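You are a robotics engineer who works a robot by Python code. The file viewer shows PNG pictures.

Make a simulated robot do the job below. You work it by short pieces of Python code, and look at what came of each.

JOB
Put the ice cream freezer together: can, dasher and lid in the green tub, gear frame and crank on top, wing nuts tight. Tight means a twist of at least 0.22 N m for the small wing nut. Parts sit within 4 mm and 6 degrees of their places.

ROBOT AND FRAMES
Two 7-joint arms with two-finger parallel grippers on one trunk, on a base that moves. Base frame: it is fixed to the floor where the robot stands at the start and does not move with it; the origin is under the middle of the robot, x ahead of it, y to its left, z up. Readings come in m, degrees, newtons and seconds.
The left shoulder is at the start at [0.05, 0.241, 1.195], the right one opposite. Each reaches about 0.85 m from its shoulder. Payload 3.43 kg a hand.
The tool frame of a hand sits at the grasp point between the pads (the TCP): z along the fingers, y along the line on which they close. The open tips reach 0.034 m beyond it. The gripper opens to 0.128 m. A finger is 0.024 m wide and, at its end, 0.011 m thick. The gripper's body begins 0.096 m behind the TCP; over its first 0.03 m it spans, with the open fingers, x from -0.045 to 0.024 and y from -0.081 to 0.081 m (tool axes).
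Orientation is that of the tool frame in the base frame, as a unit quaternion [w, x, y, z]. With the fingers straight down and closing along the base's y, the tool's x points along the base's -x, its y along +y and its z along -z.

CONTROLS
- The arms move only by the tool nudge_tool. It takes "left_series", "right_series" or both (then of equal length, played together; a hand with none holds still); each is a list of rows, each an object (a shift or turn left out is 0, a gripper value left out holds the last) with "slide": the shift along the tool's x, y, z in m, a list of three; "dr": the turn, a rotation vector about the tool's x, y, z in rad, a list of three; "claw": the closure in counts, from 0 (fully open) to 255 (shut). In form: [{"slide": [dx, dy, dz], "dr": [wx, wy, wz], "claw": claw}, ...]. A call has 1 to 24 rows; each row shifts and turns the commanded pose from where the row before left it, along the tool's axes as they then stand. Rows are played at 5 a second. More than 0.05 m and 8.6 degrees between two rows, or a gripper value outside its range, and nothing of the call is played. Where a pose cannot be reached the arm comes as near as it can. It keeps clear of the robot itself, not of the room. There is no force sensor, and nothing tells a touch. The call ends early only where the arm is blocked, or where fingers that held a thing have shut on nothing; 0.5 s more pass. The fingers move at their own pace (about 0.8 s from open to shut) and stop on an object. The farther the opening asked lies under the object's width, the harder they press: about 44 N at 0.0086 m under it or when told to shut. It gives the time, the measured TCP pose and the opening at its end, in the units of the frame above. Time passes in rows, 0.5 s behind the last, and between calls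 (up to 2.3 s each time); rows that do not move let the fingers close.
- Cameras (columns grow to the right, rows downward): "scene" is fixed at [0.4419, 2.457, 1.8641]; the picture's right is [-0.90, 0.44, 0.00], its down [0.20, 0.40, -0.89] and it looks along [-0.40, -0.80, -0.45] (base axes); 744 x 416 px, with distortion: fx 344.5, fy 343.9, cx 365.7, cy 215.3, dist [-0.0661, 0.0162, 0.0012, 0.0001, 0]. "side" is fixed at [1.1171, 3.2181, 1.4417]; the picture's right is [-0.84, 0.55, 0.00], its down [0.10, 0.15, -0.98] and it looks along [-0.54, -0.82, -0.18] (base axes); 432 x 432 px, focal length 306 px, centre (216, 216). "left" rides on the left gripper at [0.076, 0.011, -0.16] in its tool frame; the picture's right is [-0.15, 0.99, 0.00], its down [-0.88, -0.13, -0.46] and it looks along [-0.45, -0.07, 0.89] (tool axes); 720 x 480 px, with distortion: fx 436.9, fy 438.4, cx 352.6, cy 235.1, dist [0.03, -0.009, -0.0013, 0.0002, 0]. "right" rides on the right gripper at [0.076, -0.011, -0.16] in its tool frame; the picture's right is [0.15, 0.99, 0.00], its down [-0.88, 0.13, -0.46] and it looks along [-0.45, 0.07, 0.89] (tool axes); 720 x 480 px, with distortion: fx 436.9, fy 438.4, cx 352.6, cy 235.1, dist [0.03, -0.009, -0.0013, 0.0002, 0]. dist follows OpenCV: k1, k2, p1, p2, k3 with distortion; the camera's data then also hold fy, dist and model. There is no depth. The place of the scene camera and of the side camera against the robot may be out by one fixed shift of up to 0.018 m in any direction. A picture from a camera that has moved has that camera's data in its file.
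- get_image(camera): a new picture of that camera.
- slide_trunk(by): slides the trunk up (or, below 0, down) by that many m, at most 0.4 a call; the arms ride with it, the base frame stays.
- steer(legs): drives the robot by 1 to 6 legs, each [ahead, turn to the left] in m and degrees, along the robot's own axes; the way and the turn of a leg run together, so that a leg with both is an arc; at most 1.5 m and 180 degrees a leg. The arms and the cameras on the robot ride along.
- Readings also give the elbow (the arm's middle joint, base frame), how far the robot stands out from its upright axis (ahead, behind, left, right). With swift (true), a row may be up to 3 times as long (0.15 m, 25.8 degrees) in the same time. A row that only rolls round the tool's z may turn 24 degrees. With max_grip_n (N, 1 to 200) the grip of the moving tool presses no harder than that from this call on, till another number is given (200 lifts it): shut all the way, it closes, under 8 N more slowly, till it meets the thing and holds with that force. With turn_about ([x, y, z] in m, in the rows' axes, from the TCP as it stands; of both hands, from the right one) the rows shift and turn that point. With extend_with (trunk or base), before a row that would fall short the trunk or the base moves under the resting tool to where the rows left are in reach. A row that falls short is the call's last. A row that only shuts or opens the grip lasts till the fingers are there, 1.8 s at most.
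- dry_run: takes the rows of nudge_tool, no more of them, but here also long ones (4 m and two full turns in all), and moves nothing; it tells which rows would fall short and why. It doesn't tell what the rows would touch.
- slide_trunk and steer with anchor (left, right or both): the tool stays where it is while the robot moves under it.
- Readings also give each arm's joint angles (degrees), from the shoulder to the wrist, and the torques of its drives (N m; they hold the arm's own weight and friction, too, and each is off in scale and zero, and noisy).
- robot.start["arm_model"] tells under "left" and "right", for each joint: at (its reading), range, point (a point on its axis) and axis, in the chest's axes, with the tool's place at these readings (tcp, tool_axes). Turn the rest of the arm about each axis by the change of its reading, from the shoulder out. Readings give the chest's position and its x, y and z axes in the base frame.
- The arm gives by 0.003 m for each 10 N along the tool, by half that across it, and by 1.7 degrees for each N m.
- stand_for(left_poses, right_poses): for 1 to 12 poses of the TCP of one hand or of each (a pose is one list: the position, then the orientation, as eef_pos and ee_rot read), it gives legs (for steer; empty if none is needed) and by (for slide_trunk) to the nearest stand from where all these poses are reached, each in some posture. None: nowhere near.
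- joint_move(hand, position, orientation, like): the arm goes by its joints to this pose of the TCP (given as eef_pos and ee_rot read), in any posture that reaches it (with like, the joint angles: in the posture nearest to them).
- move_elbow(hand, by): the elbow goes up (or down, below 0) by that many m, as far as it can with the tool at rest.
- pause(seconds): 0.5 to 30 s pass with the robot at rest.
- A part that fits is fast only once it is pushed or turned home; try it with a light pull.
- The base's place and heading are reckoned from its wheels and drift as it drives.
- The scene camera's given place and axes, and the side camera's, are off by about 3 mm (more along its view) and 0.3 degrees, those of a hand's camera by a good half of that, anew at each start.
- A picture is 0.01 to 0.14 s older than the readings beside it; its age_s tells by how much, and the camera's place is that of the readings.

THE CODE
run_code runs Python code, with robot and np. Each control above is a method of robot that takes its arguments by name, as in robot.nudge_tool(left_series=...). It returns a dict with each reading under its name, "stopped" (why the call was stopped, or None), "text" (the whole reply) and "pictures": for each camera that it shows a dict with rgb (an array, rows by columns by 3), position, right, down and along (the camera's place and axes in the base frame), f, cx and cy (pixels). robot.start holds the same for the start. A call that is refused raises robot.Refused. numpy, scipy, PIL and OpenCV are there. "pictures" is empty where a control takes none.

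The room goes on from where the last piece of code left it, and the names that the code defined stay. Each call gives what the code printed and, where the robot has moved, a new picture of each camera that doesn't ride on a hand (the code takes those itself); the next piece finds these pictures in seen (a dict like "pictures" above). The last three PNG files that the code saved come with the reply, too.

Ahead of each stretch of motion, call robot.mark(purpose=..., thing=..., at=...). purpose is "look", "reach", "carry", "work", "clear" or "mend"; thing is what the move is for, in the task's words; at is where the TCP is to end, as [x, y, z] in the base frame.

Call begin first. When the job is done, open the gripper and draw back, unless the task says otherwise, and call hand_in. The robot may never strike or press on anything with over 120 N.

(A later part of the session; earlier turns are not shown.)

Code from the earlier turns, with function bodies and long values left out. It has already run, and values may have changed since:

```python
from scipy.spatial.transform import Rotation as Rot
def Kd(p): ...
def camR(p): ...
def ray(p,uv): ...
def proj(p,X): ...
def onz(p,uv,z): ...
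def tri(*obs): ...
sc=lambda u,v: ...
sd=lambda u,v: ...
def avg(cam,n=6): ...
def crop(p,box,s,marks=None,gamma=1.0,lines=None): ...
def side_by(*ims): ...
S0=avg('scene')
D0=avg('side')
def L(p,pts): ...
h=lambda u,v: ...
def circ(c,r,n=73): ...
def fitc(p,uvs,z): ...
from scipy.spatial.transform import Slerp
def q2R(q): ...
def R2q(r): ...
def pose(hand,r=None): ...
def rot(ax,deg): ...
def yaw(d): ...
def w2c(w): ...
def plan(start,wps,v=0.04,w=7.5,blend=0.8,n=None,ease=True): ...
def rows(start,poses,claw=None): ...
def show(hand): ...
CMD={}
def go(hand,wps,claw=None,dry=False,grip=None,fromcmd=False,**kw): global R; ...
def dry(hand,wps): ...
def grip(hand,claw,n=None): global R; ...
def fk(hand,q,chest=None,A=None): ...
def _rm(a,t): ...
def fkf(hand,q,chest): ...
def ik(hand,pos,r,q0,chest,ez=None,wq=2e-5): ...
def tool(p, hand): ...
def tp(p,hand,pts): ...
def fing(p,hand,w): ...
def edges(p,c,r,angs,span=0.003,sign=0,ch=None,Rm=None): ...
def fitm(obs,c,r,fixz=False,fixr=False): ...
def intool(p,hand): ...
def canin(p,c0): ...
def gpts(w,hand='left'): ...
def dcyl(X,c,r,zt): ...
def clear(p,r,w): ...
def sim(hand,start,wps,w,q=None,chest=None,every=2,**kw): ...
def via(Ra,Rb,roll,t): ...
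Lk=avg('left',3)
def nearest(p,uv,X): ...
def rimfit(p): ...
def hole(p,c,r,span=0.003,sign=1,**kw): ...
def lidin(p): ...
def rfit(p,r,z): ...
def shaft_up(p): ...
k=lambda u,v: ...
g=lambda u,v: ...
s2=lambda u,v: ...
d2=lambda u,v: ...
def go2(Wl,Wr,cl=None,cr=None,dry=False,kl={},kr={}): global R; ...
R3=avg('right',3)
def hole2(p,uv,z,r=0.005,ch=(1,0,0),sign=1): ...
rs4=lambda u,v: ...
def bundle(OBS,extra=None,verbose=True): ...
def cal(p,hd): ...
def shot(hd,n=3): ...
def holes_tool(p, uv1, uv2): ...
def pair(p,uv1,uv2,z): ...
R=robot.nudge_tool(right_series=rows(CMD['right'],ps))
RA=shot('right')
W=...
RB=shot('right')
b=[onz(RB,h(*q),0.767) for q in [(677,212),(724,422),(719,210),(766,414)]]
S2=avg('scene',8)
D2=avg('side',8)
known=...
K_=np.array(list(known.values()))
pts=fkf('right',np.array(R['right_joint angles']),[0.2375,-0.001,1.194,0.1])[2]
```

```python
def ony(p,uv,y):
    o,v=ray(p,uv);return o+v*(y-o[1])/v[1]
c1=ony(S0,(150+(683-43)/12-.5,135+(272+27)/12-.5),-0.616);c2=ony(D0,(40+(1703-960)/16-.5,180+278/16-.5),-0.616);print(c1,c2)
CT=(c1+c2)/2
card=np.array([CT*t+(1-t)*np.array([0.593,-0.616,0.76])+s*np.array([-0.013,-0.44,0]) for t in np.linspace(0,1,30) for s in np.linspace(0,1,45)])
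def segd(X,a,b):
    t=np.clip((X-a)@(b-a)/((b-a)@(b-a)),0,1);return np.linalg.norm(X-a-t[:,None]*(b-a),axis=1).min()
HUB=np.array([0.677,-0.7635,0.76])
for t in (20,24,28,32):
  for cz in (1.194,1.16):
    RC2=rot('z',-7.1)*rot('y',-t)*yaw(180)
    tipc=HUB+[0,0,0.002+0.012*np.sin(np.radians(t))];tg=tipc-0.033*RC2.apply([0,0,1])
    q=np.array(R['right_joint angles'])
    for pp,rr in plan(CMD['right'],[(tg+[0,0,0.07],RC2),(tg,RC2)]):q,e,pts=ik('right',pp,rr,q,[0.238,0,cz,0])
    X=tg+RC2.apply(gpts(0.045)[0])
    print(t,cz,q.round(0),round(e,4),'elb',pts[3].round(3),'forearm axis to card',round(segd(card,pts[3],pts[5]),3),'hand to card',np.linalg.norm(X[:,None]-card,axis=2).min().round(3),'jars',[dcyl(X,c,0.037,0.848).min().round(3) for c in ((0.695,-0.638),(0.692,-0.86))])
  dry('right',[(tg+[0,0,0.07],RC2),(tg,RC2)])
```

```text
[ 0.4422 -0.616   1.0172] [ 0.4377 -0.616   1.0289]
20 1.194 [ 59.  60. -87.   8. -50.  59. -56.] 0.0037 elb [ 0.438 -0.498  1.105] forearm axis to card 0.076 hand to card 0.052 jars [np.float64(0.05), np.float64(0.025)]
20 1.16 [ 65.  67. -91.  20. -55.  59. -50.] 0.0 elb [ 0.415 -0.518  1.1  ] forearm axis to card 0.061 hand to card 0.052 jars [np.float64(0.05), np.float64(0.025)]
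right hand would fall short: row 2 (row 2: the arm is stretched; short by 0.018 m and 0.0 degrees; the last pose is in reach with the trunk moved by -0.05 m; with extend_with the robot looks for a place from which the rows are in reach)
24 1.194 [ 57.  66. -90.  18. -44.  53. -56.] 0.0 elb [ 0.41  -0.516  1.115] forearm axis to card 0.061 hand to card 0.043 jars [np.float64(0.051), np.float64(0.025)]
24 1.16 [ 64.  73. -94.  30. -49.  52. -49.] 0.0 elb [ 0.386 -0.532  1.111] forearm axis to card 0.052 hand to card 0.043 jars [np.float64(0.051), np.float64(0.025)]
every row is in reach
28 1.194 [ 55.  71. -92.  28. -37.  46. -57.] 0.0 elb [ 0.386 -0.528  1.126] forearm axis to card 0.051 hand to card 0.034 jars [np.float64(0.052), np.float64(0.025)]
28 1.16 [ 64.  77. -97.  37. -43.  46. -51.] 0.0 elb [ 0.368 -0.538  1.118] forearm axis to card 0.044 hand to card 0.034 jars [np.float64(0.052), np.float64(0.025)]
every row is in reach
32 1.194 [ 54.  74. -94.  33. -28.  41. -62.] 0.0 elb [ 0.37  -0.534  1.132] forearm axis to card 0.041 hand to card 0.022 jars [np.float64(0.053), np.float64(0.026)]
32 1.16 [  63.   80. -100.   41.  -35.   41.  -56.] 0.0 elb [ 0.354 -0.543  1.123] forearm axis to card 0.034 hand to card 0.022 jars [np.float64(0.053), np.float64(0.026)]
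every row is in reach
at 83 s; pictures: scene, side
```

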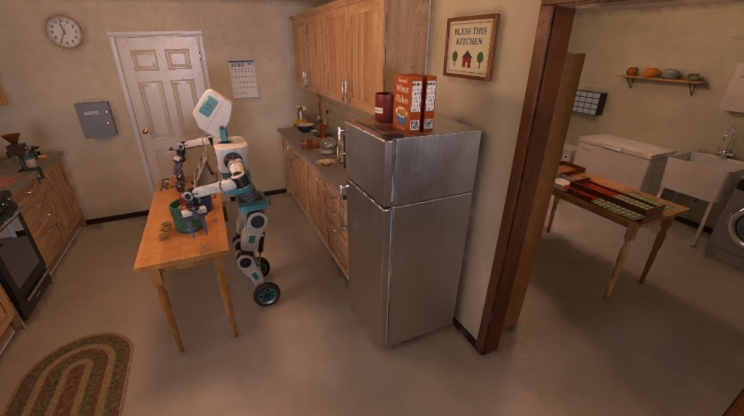

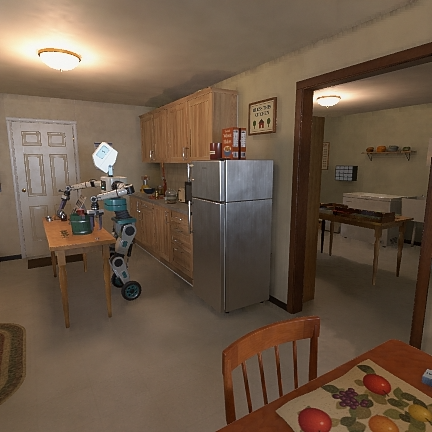

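```python
t=25
RC2=rot('z',-7.1)*rot('y',-t)*yaw(180)
tipc=HUB+[0,0,0.002+0.012*np.sin(np.radians(t))];tg=tipc-0.033*RC2.apply([0,0,1])
off=CMD['right'][0]-tool(RB,'right')[0];print(tg,off)
robot.mark(purpose='reach',thing='crank',at=tg.tolist())
go('right',[(tg+off+[0.004,0,0.07],RC2),(tg+off+[0,0,0.04],RC2)],claw=w2c(0.046),v=0.025,w=6,fromcmd=True)
def cardclr():
    pts=fkf('right',np.array(R['right_joint angles']),[*R['chest position'],0.1])[2];print('forearm axis to card',segd(card,pts[3],pts[5]))
cardclr()
RD=shot('right');print(tool(RD,'right')[0])
side_by(crop(RD,(0,0,720,480),1.5,gamma=.8),crop(RD,(315,160,405,250),10,gamma=.6)).save('r.png')
```

```text
[ 0.6632 -0.7618  0.797 ] [ 0.0024 -0.0015  0.0019]
right t 84.7 pos [ 0.6643 -0.7632  0.8364] rv(from down) [-37.87   2.08 168.45] w 0.0457 stop None
   q [64.4, 74.3, -93.3, 32.3, -49.2, 51.1, -48.2] tau [7.96, 7.12, 3.69, -1.91, 0.26, -0.33, 0.04] elb [0.3809, -0.5355, 1.1491] chest [0.2377, -0.0019, 1.1942]
   err mm [-1.3  0.  -2.4] deg [ 0.22 -0.36 -0.36] []
forearm axis to card 0.08400753017933162
[ 0.6632 -0.7644  0.8352]
at 85 s; pictures: scene, side, r.png
```

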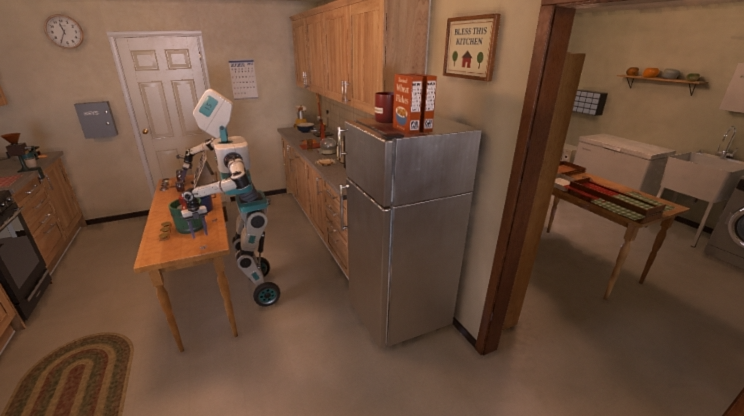

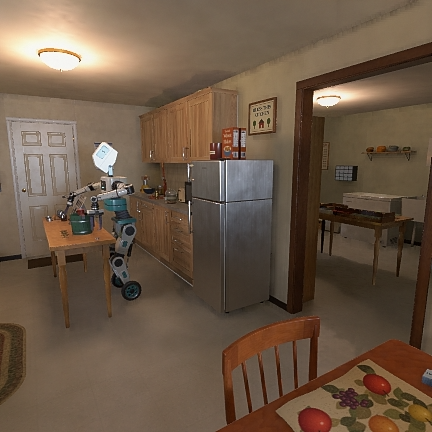

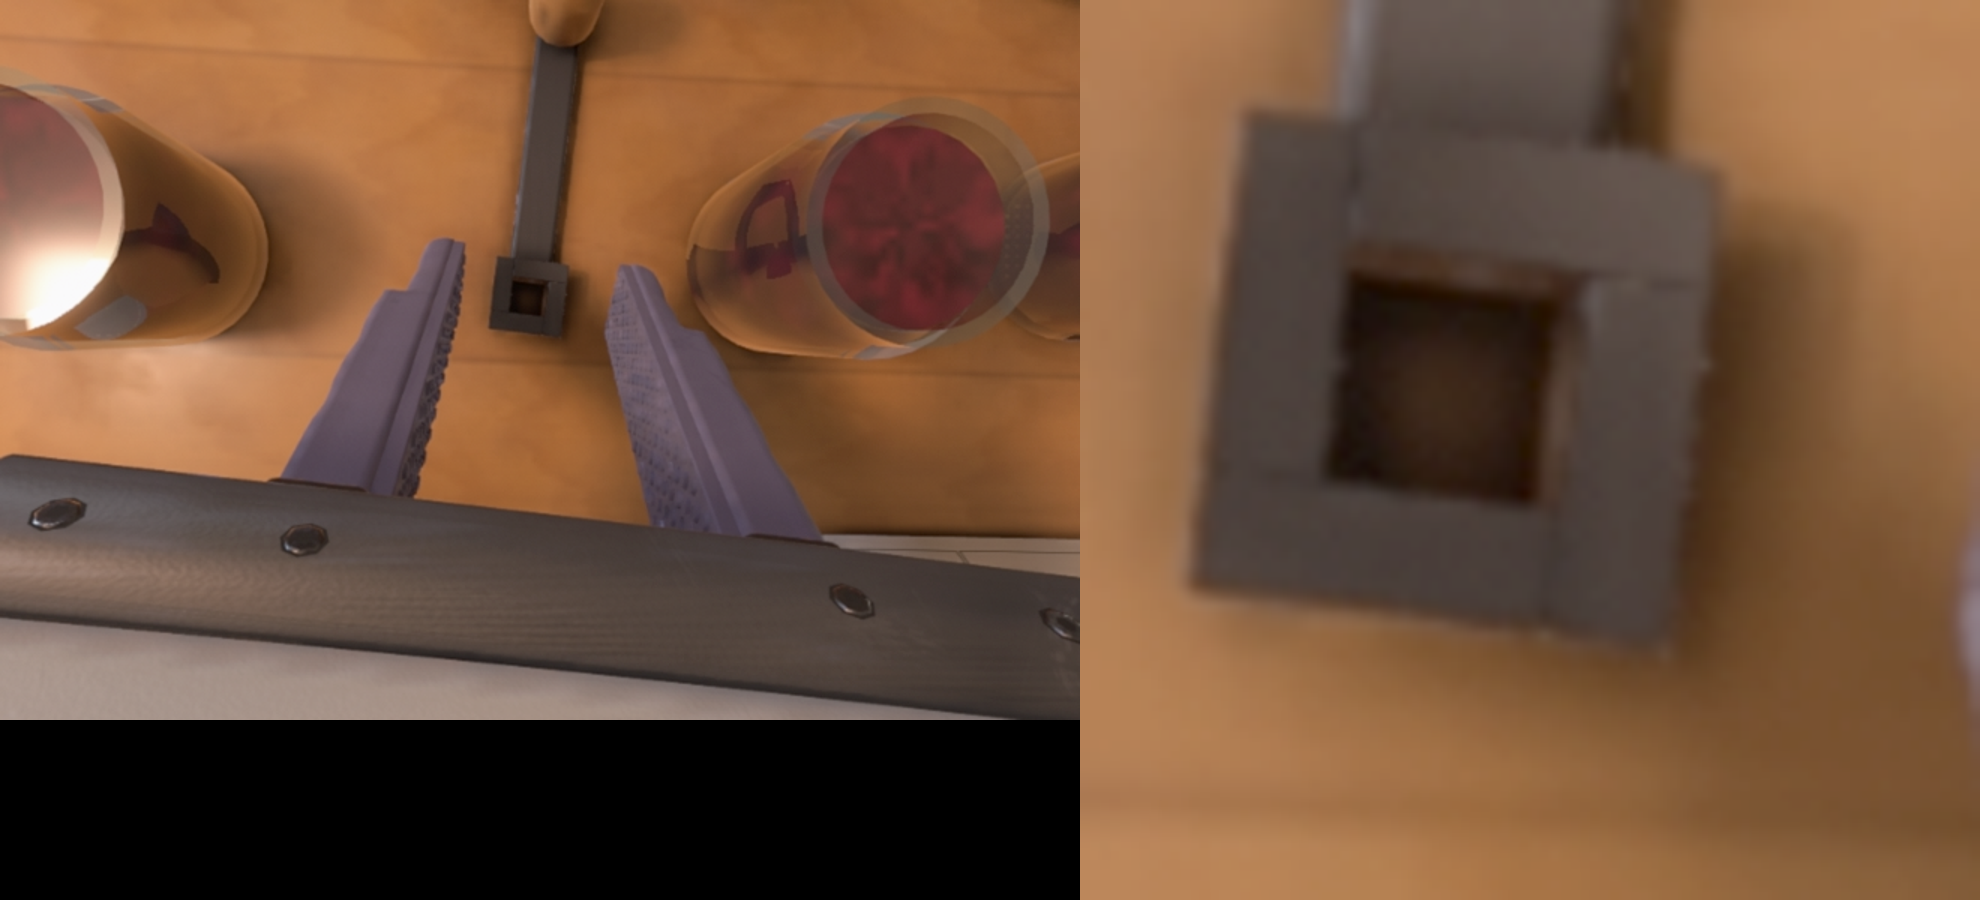

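```python
f_=lambda u,v:(315+(u-1080)/10-.5,160+v/10-.5)
c=[onz(RD,f_(*q),0.776) for q in [(1243,112),(1722,172),(1668,645),(1194,590)]];hc=np.mean(c,0);print(hc,[np.linalg.norm(c[i]-c[i-1]).round(4) for i in range(4)])
b=[onz(RD,(u/1.5-.5,v/1.5-.5),0.768) for u,v in [(536,48),(512,256),(578,52),(556,260)]]
azC=np.mean([np.degrees(np.arctan2(*(b[i]-b[i+1])[[1,0]])) for i in (0,2)]);print(azC)
a,r=tool(RD,'right')
tg=np.array([hc[0],hc[1],0.76+0.0025+0.012*np.sin(np.radians(t))])-0.033*RC2.apply([0,0,1])+[0.002,0,0]
print(tg-a)
assert np.abs((tg-a)[:2]).max()<0.006
go('right',[(CMD['right'][0]+tg-a,RC2)],v=0.014,fromcmd=True);cardclr()
RE=shot('right',2);print(tool(RE,'right')[0],tg)
assert R['stopped'] is None
grip('right',255)
RG_=shot('right')
side_by(crop(RE,(260,100,460,300),4.5,gamma=.7),crop(RG_,(260,100,460,300),4.5,gamma=.7)).save('r.png')
side_by(crop(avg('scene',4),(150,120,240,210),11,gamma=.8),crop(avg('side',4),(40,160,120,240),12)).save('b.png')
```

```text
[ 0.6764 -0.7652  0.776 ] [np.float64(0.0251), np.float64(0.0255), np.float64(0.0251), np.float64(0.0253)]
-6.292369921187395
[ 0.0013  0.0008 -0.0378]
right t 85.9 pos [ 0.6664 -0.7628  0.8   ] rv(from down) [-37.81   1.91 168.93] w 0.0457 stop None
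   q [57.0, 65.8, -89.8, 18.4, -42.0, 52.5, -56.8] tau [8.97, 9.13, 2.24, -2.17, 0.26, -0.32, 0.09] elb [0.4096, -0.5169, 1.1172] chest [0.2376, -0.0018, 1.1942]
   err mm [-0.5 -0.4 -1.1] deg [ 0.24 -0.25  0.11] []
forearm axis to card 0.06140254089857119
[ 0.6653 -0.7633  0.7963] [ 0.6645 -0.7635  0.7975]
right t 86.9 pos [ 0.6665 -0.7628  0.8   ] rv(from down) [-37.81   1.91 168.93] w 0.0255 stop None
   q [57.0, 65.9, -89.8, 18.5, -42.0, 52.5, -56.8] tau [8.54, 9.31, 2.43, -1.99, 0.39, -0.29, 0.05] elb [0.4096, -0.5169, 1.1172] chest [0.2375, -0.0018, 1.1942]
at 87 s; pictures: scene, side, r.png, b.png
```

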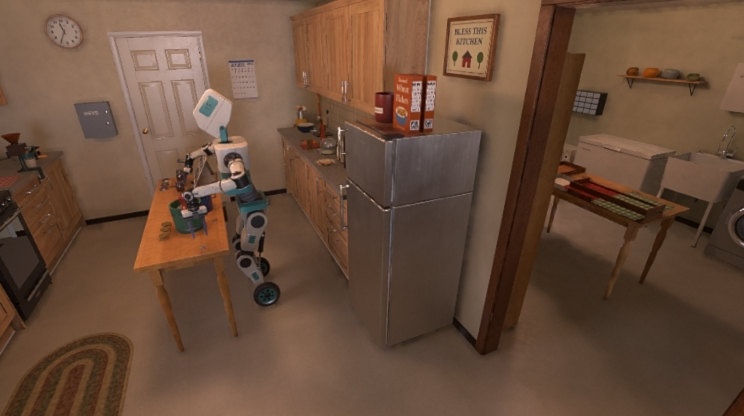

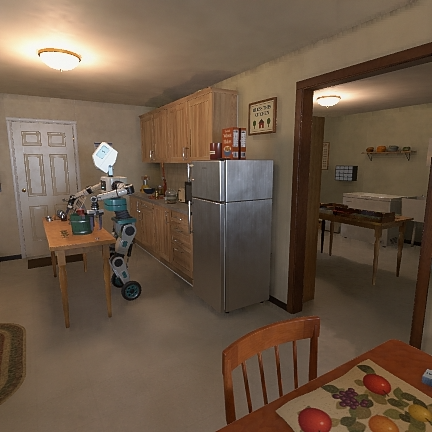

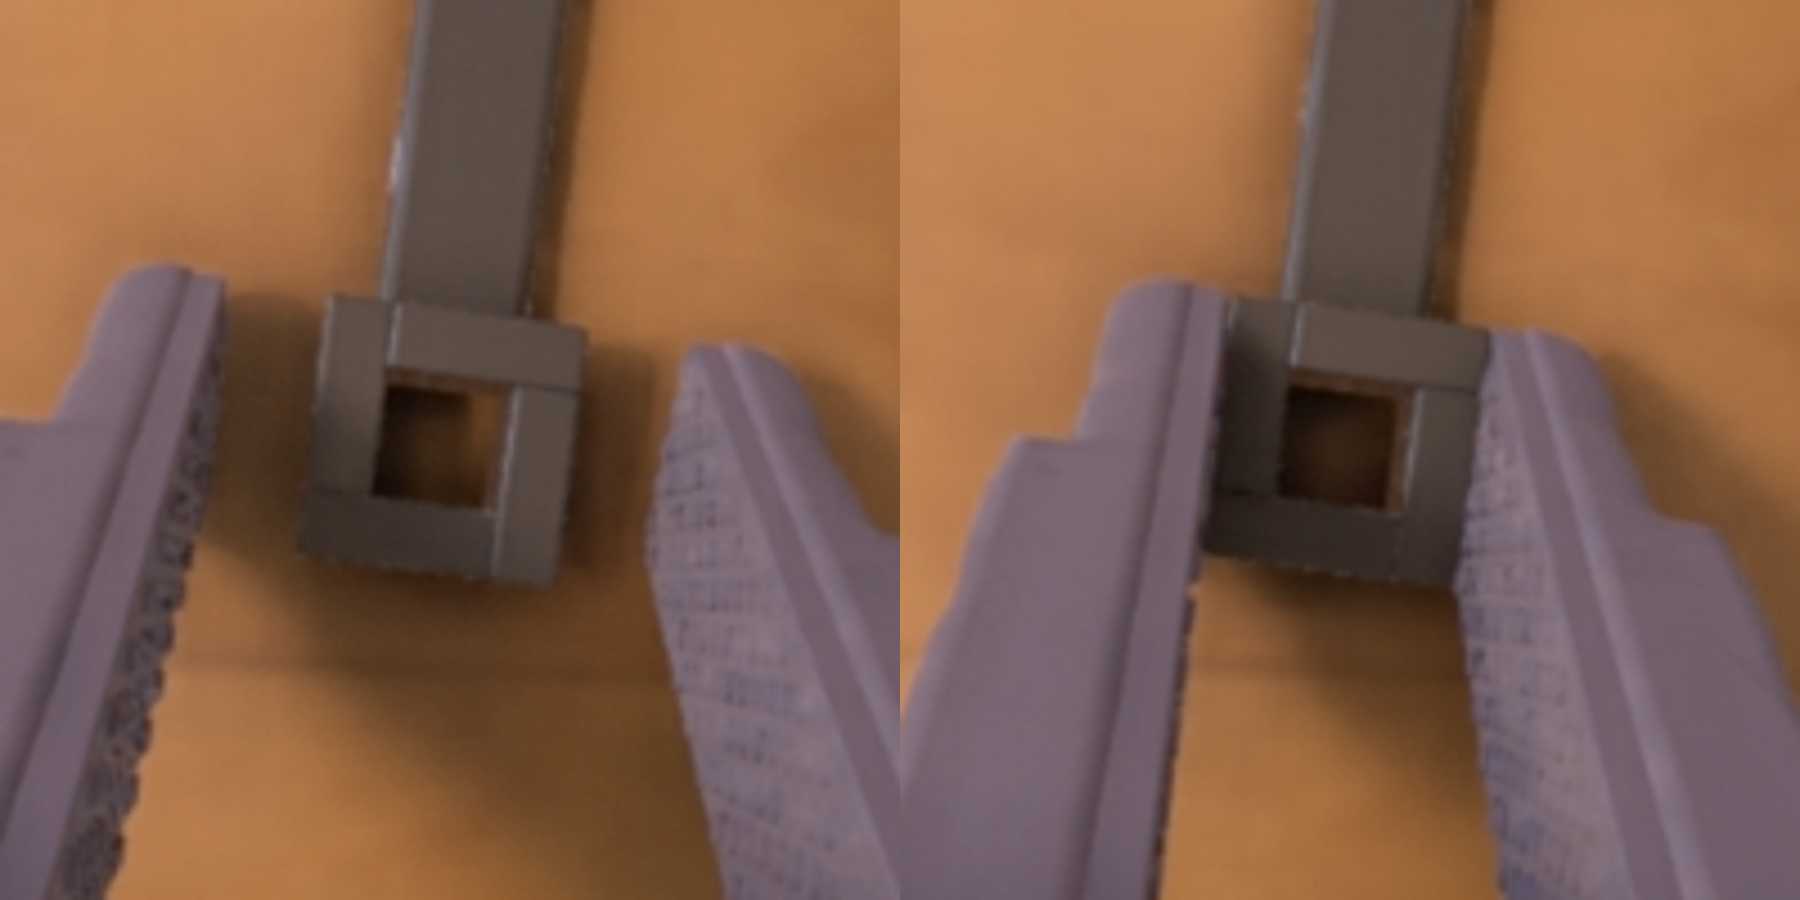

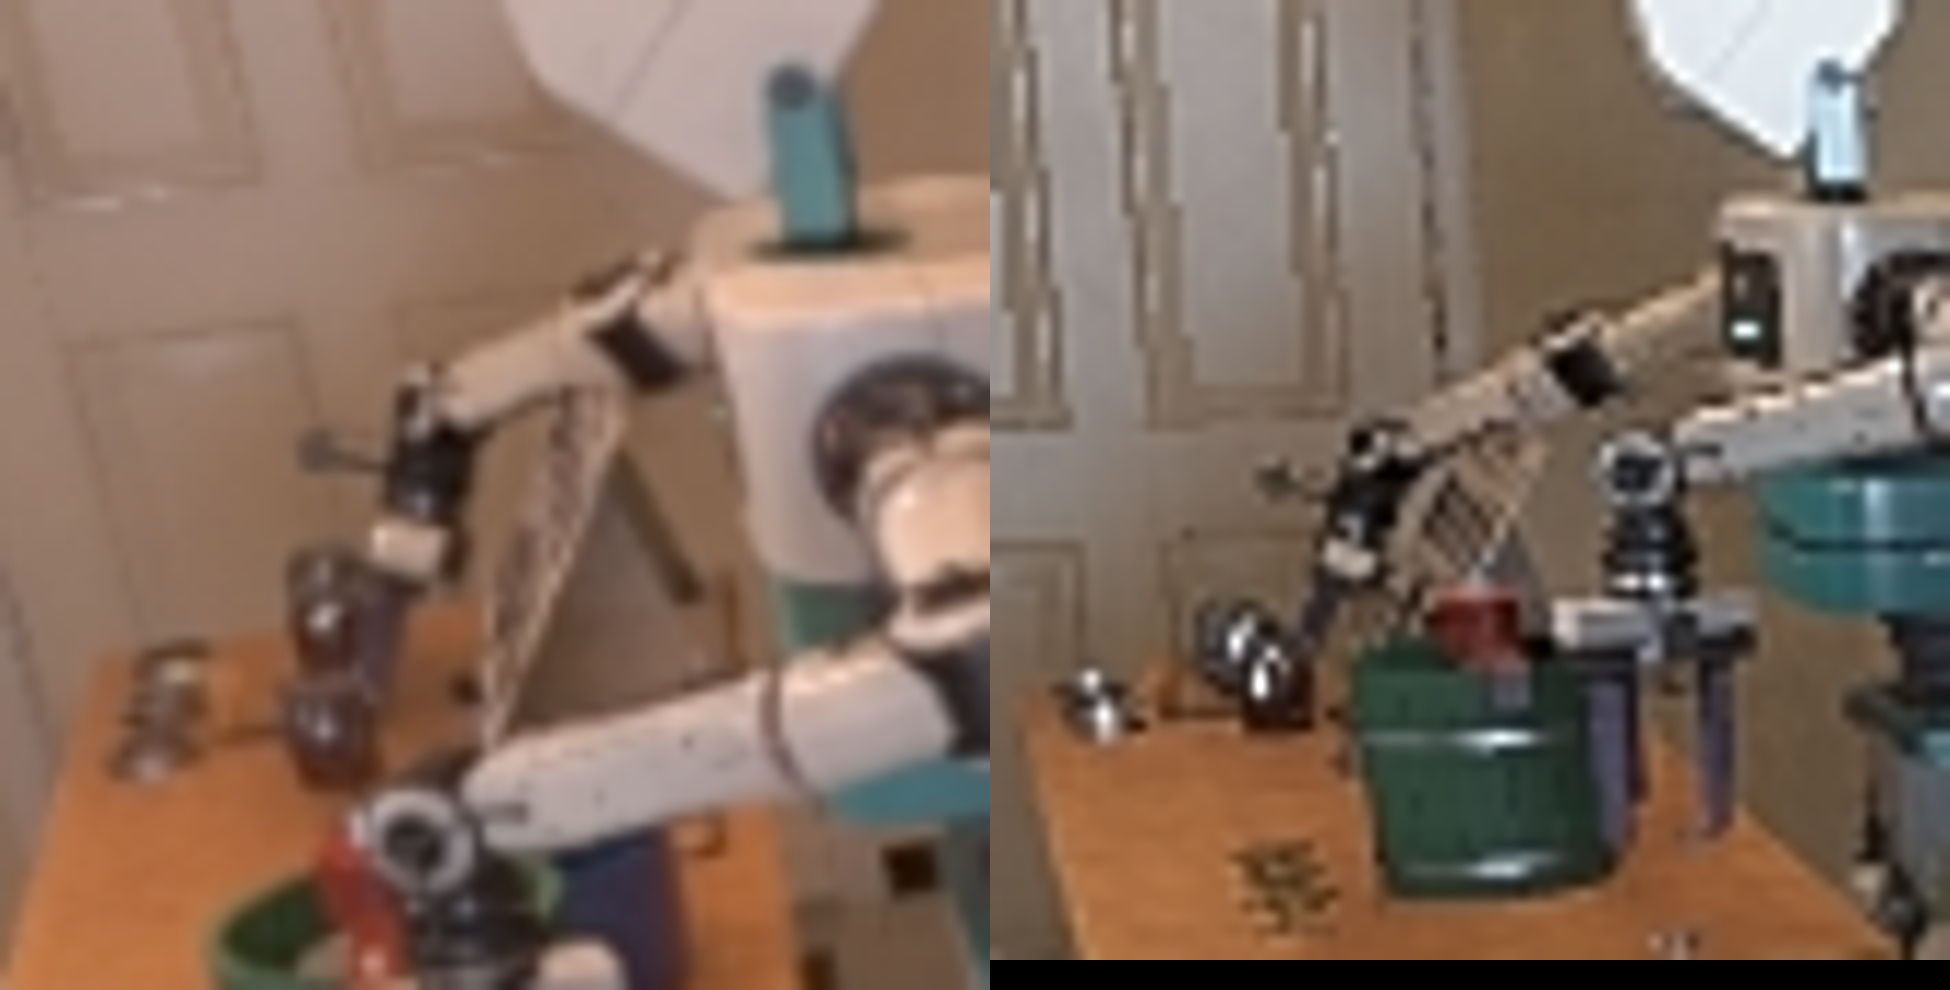

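```python
RK=rot('z',-1.9)*rot('y',-t)*yaw(180)
robot.mark(purpose='carry',thing='crank',at=[0.617,0.117,1.026])
p=CMD['right'][0]
go('right',[(p+[0.004,0,0.04],RC2)],v=0.016,fromcmd=True);cardclr()
RH=shot('right')
side_by(crop(RG_,(260,0,460,260),4,gamma=.7),crop(RH,(260,0,460,260),4,gamma=.7)).save('r.png')
sl=Slerp([0,1],Rot.concatenate([RC2,RK]))
W=[(p+[0.025,0.02,0.14],RC2),((0.74,-0.55,1.03),sl(0.3)),((0.73,-0.25,1.07),sl(0.6)),((0.635,0.07,1.07),RK),((0.618,0.117,1.058),RK)]
go('right',W,v=0.045,blend=1.2,fromcmd=True,dry=True)
```

```text
right t 88.2 pos [ 0.6668 -0.7624  0.8398] rv(from down) [-37.11   1.91 169.09] w 0.0255 stop None
   q [65.3, 73.2, -92.9, 30.8, -50.8, 52.6, -48.1] tau [8.35, 7.43, 4.22, -2.16, 0.53, -0.42, 0.0] elb [0.3861, -0.5338, 1.1498] chest [0.2377, -0.0019, 1.1942]
   err mm [-4.1  0.  -1.3] deg [0.27 0.22 0.11] []
forearm axis to card 0.08823773341854795
25 rows every row is in reach
at 88 s; pictures: scene, side, r.png
```

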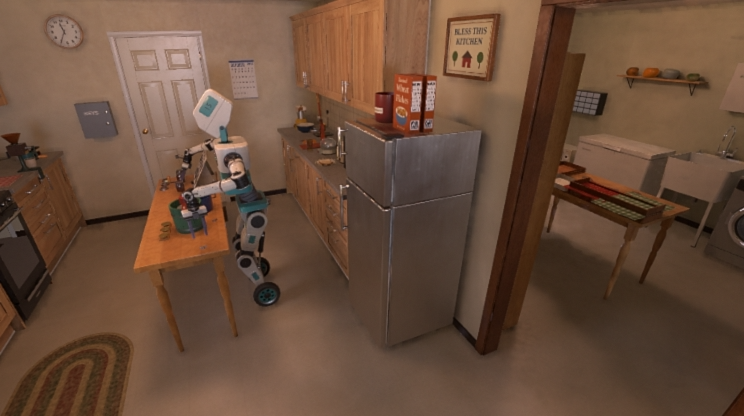

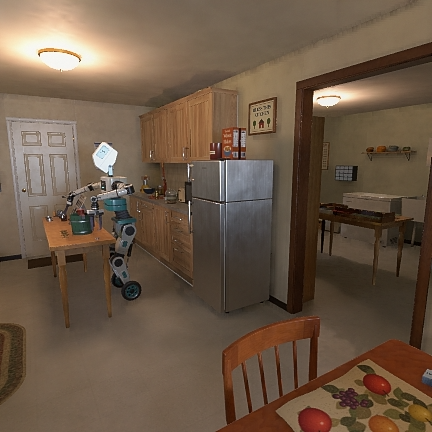

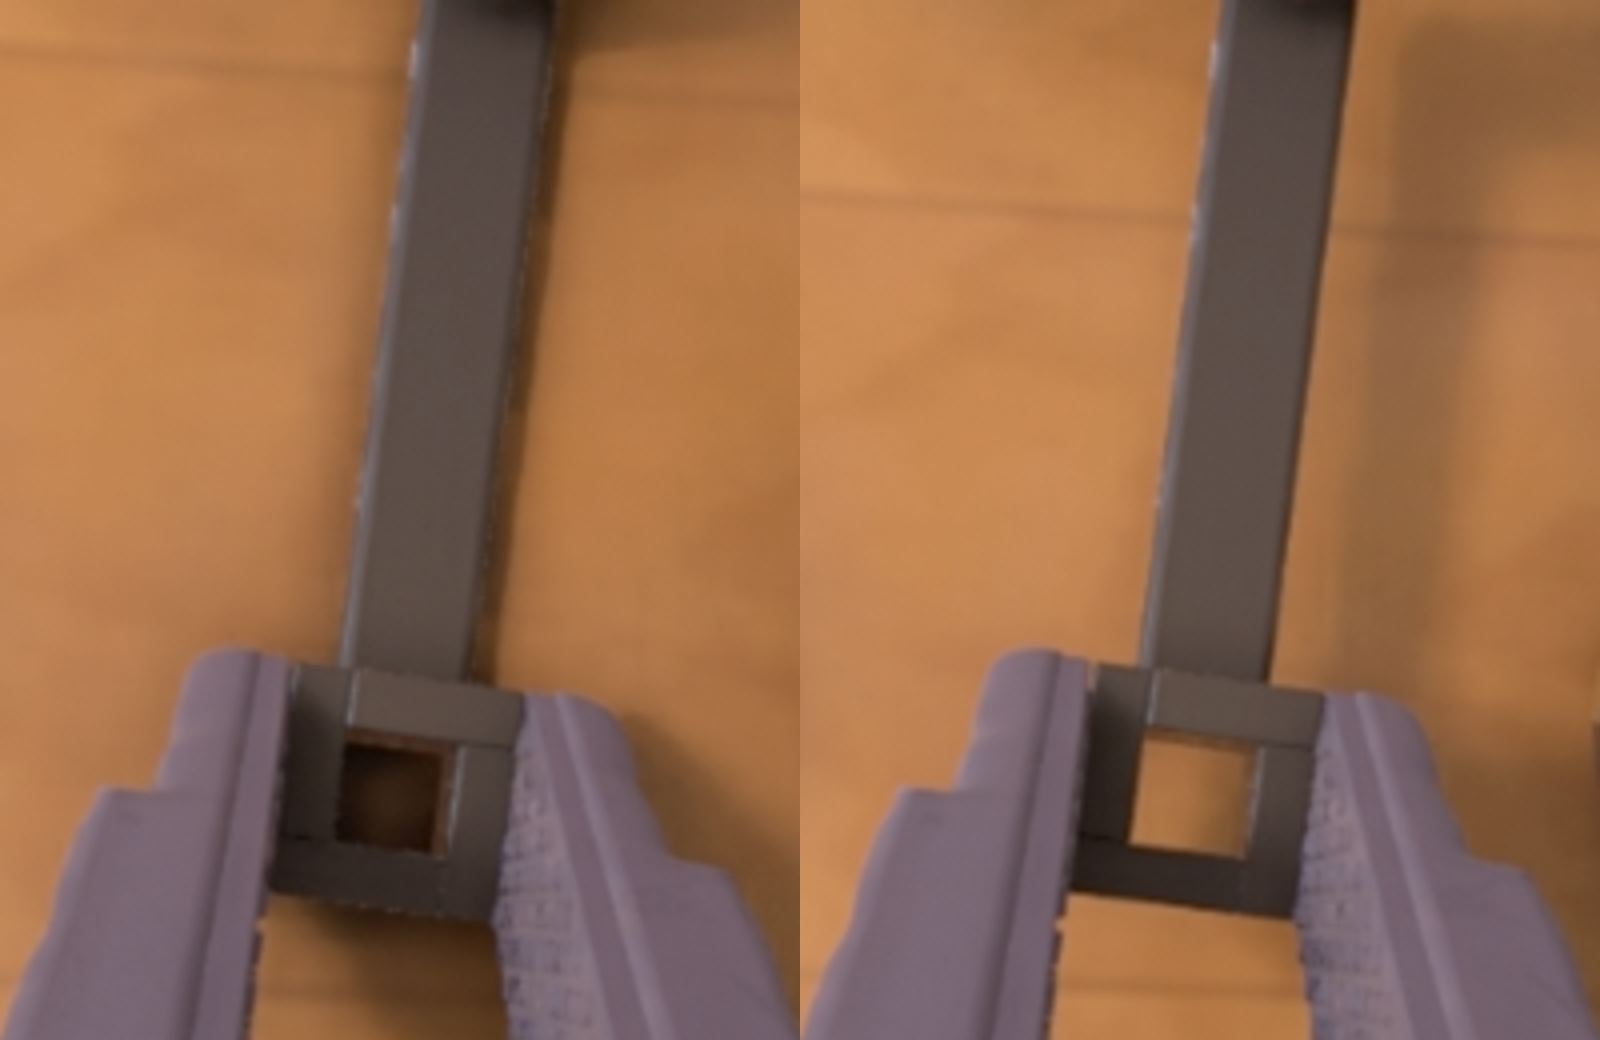

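```python
W=[(p+[0.025,0.02,0.14],RC2),((0.74,-0.55,1.03),sl(0.3)),((0.73,-0.25,1.07),sl(0.6)),((0.655,0.07,1.07),RK),((0.640,0.118,1.056),RK)]
go('right',W,v=0.046,blend=1.2,fromcmd=True)
RJ=shot('right')
crop(RJ,(0,0,720,480),2).save('a.png')
crop(RJ,(305,155,405,280),10,gamma=.8).save('r.png')
```

```text
right t 93.5 pos [0.6385 0.1162 1.0572] rv(from down) [-38.79   0.18 173.66] w 0.0255 stop None
   q [105.0, -8.5, -88.2, 93.4, -99.8, 94.3, 103.2] tau [12.32, 2.85, 6.97, -1.02, -0.8, 0.1, 0.01] elb [0.5815, -0.1786, 1.2735] chest [0.2377, -0.0019, 1.1942]
   err mm [-1.5 -1.8  1.2] deg [ 0.33 -0.19 -0.14] []
at 93 s; pictures: scene, side, a.png, r.png
```

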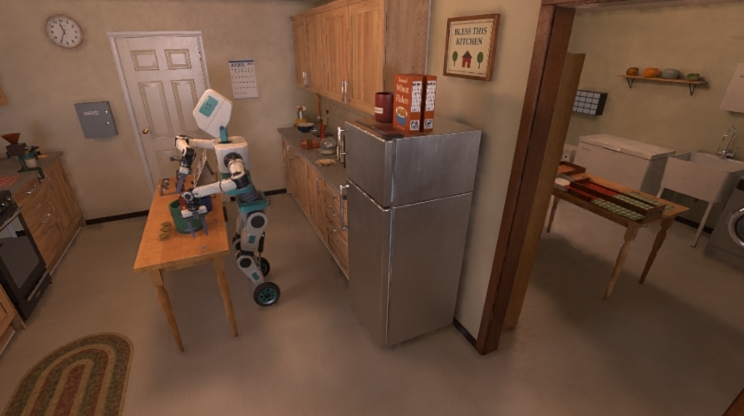

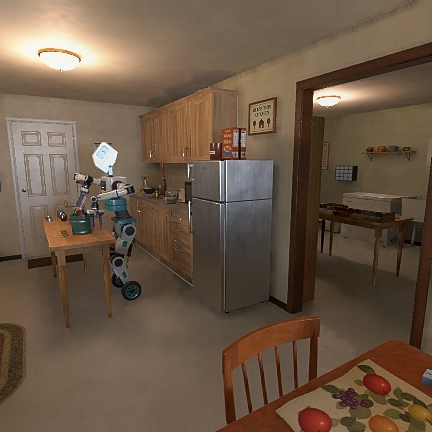

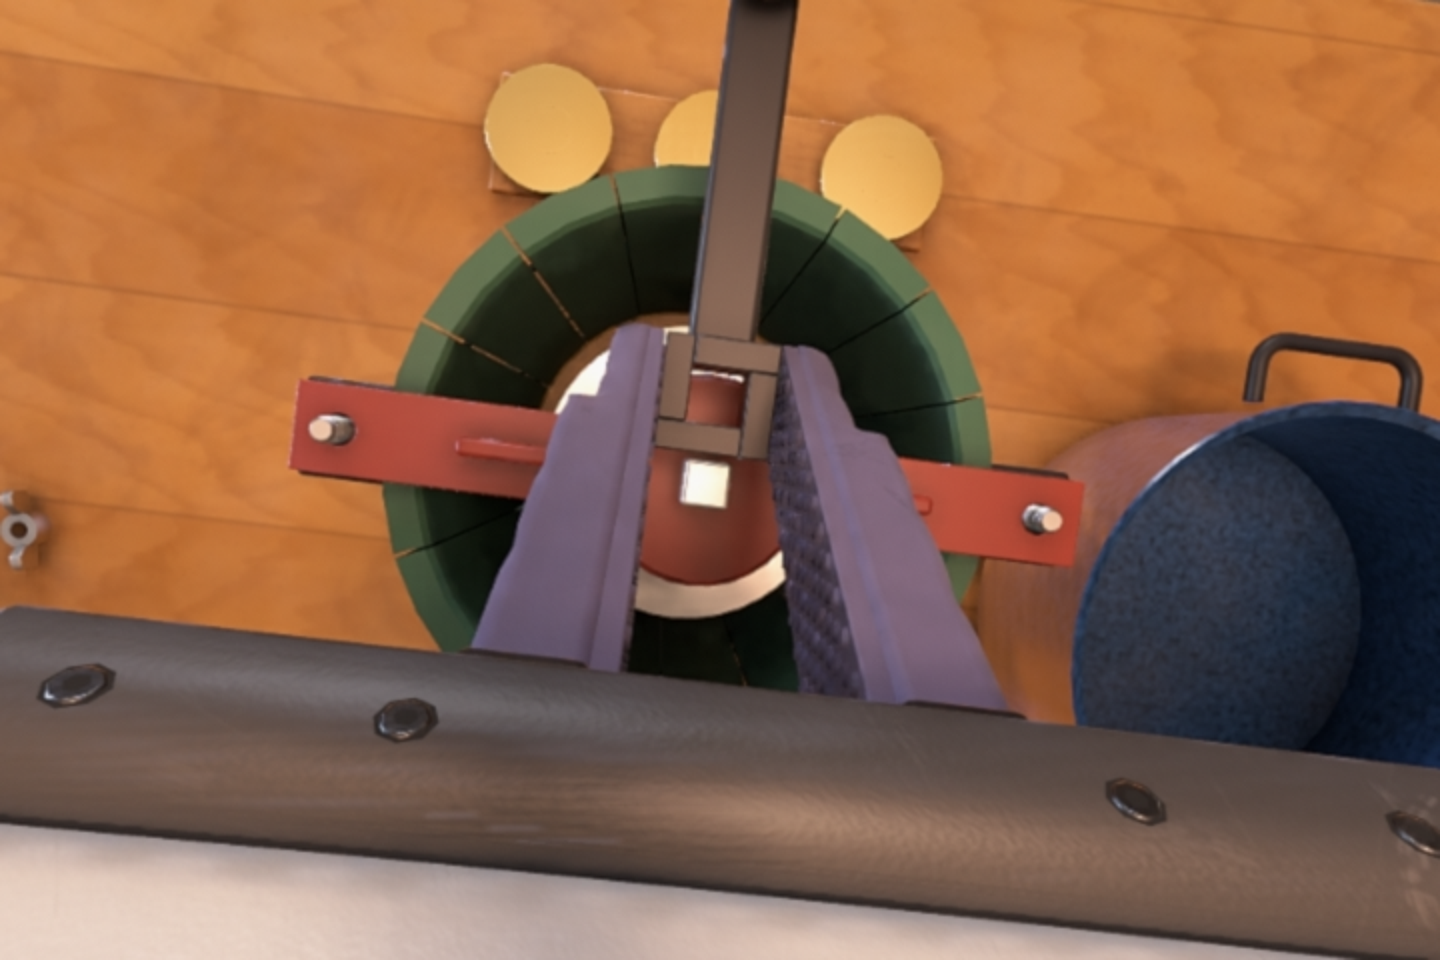

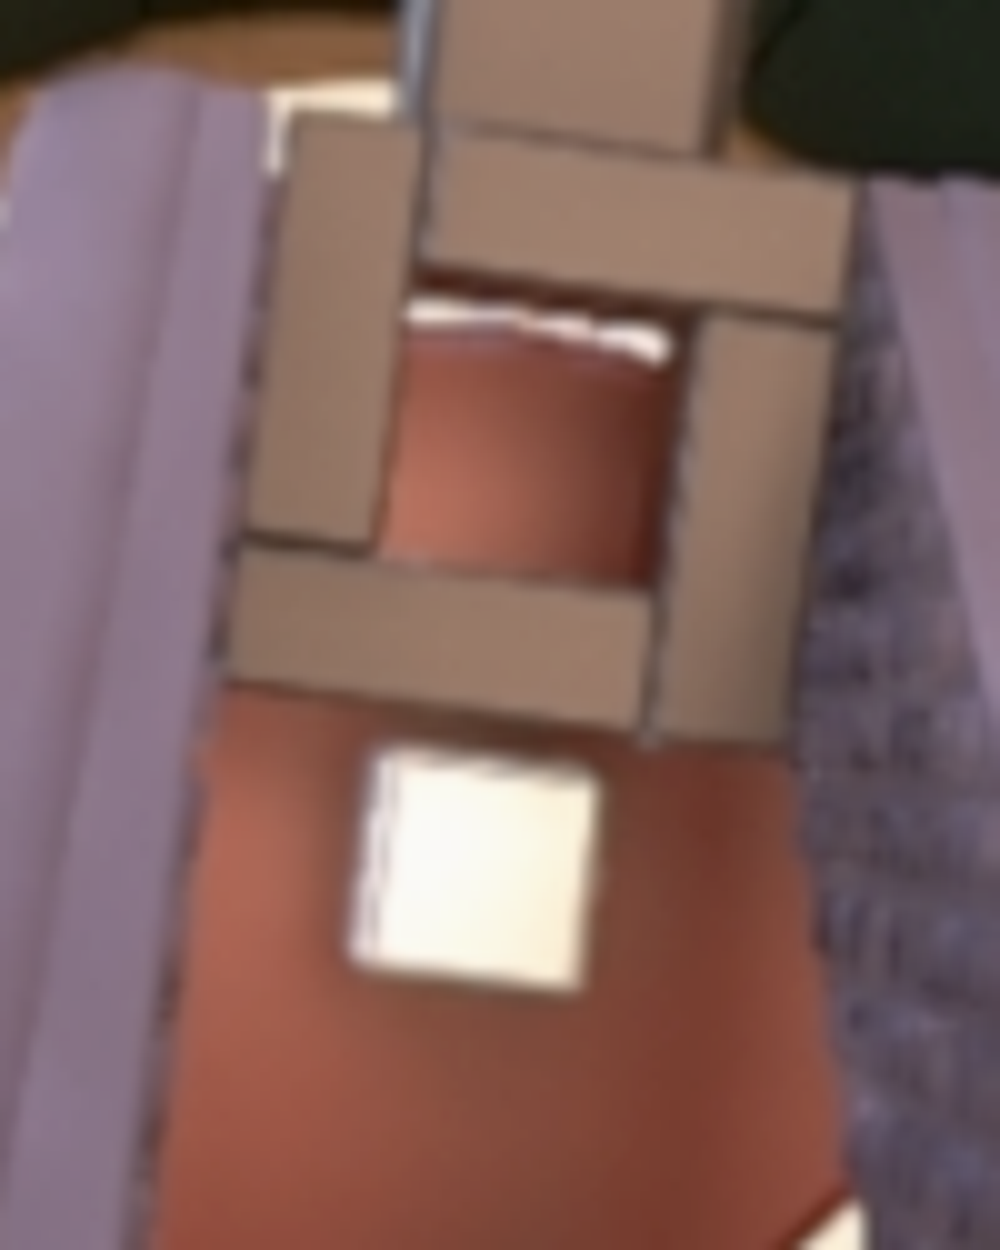

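```python
j_=lambda u,v:(305+u/10-.5,155+v/10-.5)
HUBPX=[j_(*q) for q in [(287,108),(860,178),(795,752),(222,684)]]
HOLEPX=[j_(*q) for q in [(416,264),(700,305),(656,592),(378,556)]]
def sq(p,uvs,z,size=None):
    for i in range(3):
        c=np.array([onz(p,uv,z) for uv in uvs]);s=np.mean([np.linalg.norm(c[i]-c[i-1]) for i in range(4)])
        if size:z=p['position'][2]-(p['position'][2]-z)*size/s
    ang=np.mean([(np.degrees(np.arctan2(*(c[i]-c[i-1])[[1,0]]))+45)%90-45 for i in range(4)])
    return c.mean(0),round(s,4),round(ang,2)
hb=sq(RJ,HUBPX,1.03,0.0255);print('hub',hb,'hole',sq(RJ,HOLEPX,hb[0][2]))
sp=sq(RJ,[j_(*q) for q in [(372,745),(606,768),(582,997),(349,968)]],1.0055);print('spindle',sp)
st=pair(RJ,h(321,429),h(1051,521),0.962);print(st)
b=[onz(RJ,h(*q),hb[0][2]-0.006) for q in [(729,10),(691,330),(798,10),(757,336)]]
print([np.degrees(np.arctan2(*(b[i]-b[i+1])[[1,0]])) for i in (0,2)],tool(RJ,'right')[0])
print('spindle size',sq(RA,[(60+u/3-.5,100+v/3-.5) for u,v in [(864,255),(959,267),(947,361),(852,349)]],1.0055))
```

```text
hub (array([0.6516, 0.1173, 1.0345]), np.float64(0.0255), np.float64(-1.05)) hole (array([0.6516, 0.1175, 1.0345]), np.float64(0.0127), np.float64(-2.33))
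spindle (array([0.6308, 0.1166, 1.0055]), np.float64(0.0118), np.float64(-0.72))
(array([0.6343, 0.2291, 0.9611]), array([0.6273, 0.0052, 0.9611]), array([0.6308, 0.1171, 0.9611]), np.float64(88.22130814058387))
[np.float64(-1.3948535978317818), np.float64(-1.5825685147054214)] [0.6402 0.1178 1.056 ]
spindle size (array([0.6291, 0.1164, 1.0055]), np.float64(0.0118), np.float64(-1.4))
at 93 s; pictures: none, as the robot has not moved
```

```python
p=CMD['right'][0]
go('right',[(p+[-0.017,-0.0008,-0.005],RK),(p+[-0.0208,-0.0008,-0.0095],RK)],v=0.008,fromcmd=True)
RL_=shot('right')
hb=sq(RL_,HUBPX,1.03,0.0255);print(hb,tool(RL_,'right')[0])
def sqr(c,s,ang):
    return np.array(c)+rot('z',ang).apply(np.array([(1,1,0),(1,-1,0),(-1,-1,0),(-1,1,0),(1,1,0)])*s/2)
def hubview(p):
    hb=sq(p,HUBPX,1.03,0.0255)[0]
    ls=[proj(p,sqr((*hb[:2],1.0055),0.012,-1.5)),proj(p,sqr(hb-[0,0,0.017],0.0127,-1.5))]
    return side_by(crop(p,(335,172,385,222),18),crop(p,(335,172,385,222),18,lines=ls))
hubview(RL_).save('r.png')
side_by(crop(RL_,(120,140,200,220),10),crop(RL_,(500,190,580,270),10)).save('a.png')
```

```text
right t 94.7 pos [0.6187 0.1166 1.0469] rv(from down) [-38.33   0.89 173.99] w 0.0255 stop None
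   q [104.5, -9.2, -88.7, 96.6, -99.7, 94.8, 106.9] tau [11.89, 2.9, 6.72, -1.58, -0.65, 0.2, -0.01] elb [0.5792, -0.1732, 1.2706] chest [0.2376, -0.0018, 1.1942]
   err mm [-0.5 -0.6  0.4] deg [-0.16  0.16 -0.01] []
(array([0.6298, 0.1154, 1.0234]), np.float64(0.0255), np.float64(-0.88)) [0.6186 0.116  1.0449]
at 95 s; pictures: scene, side, r.png, a.png
```

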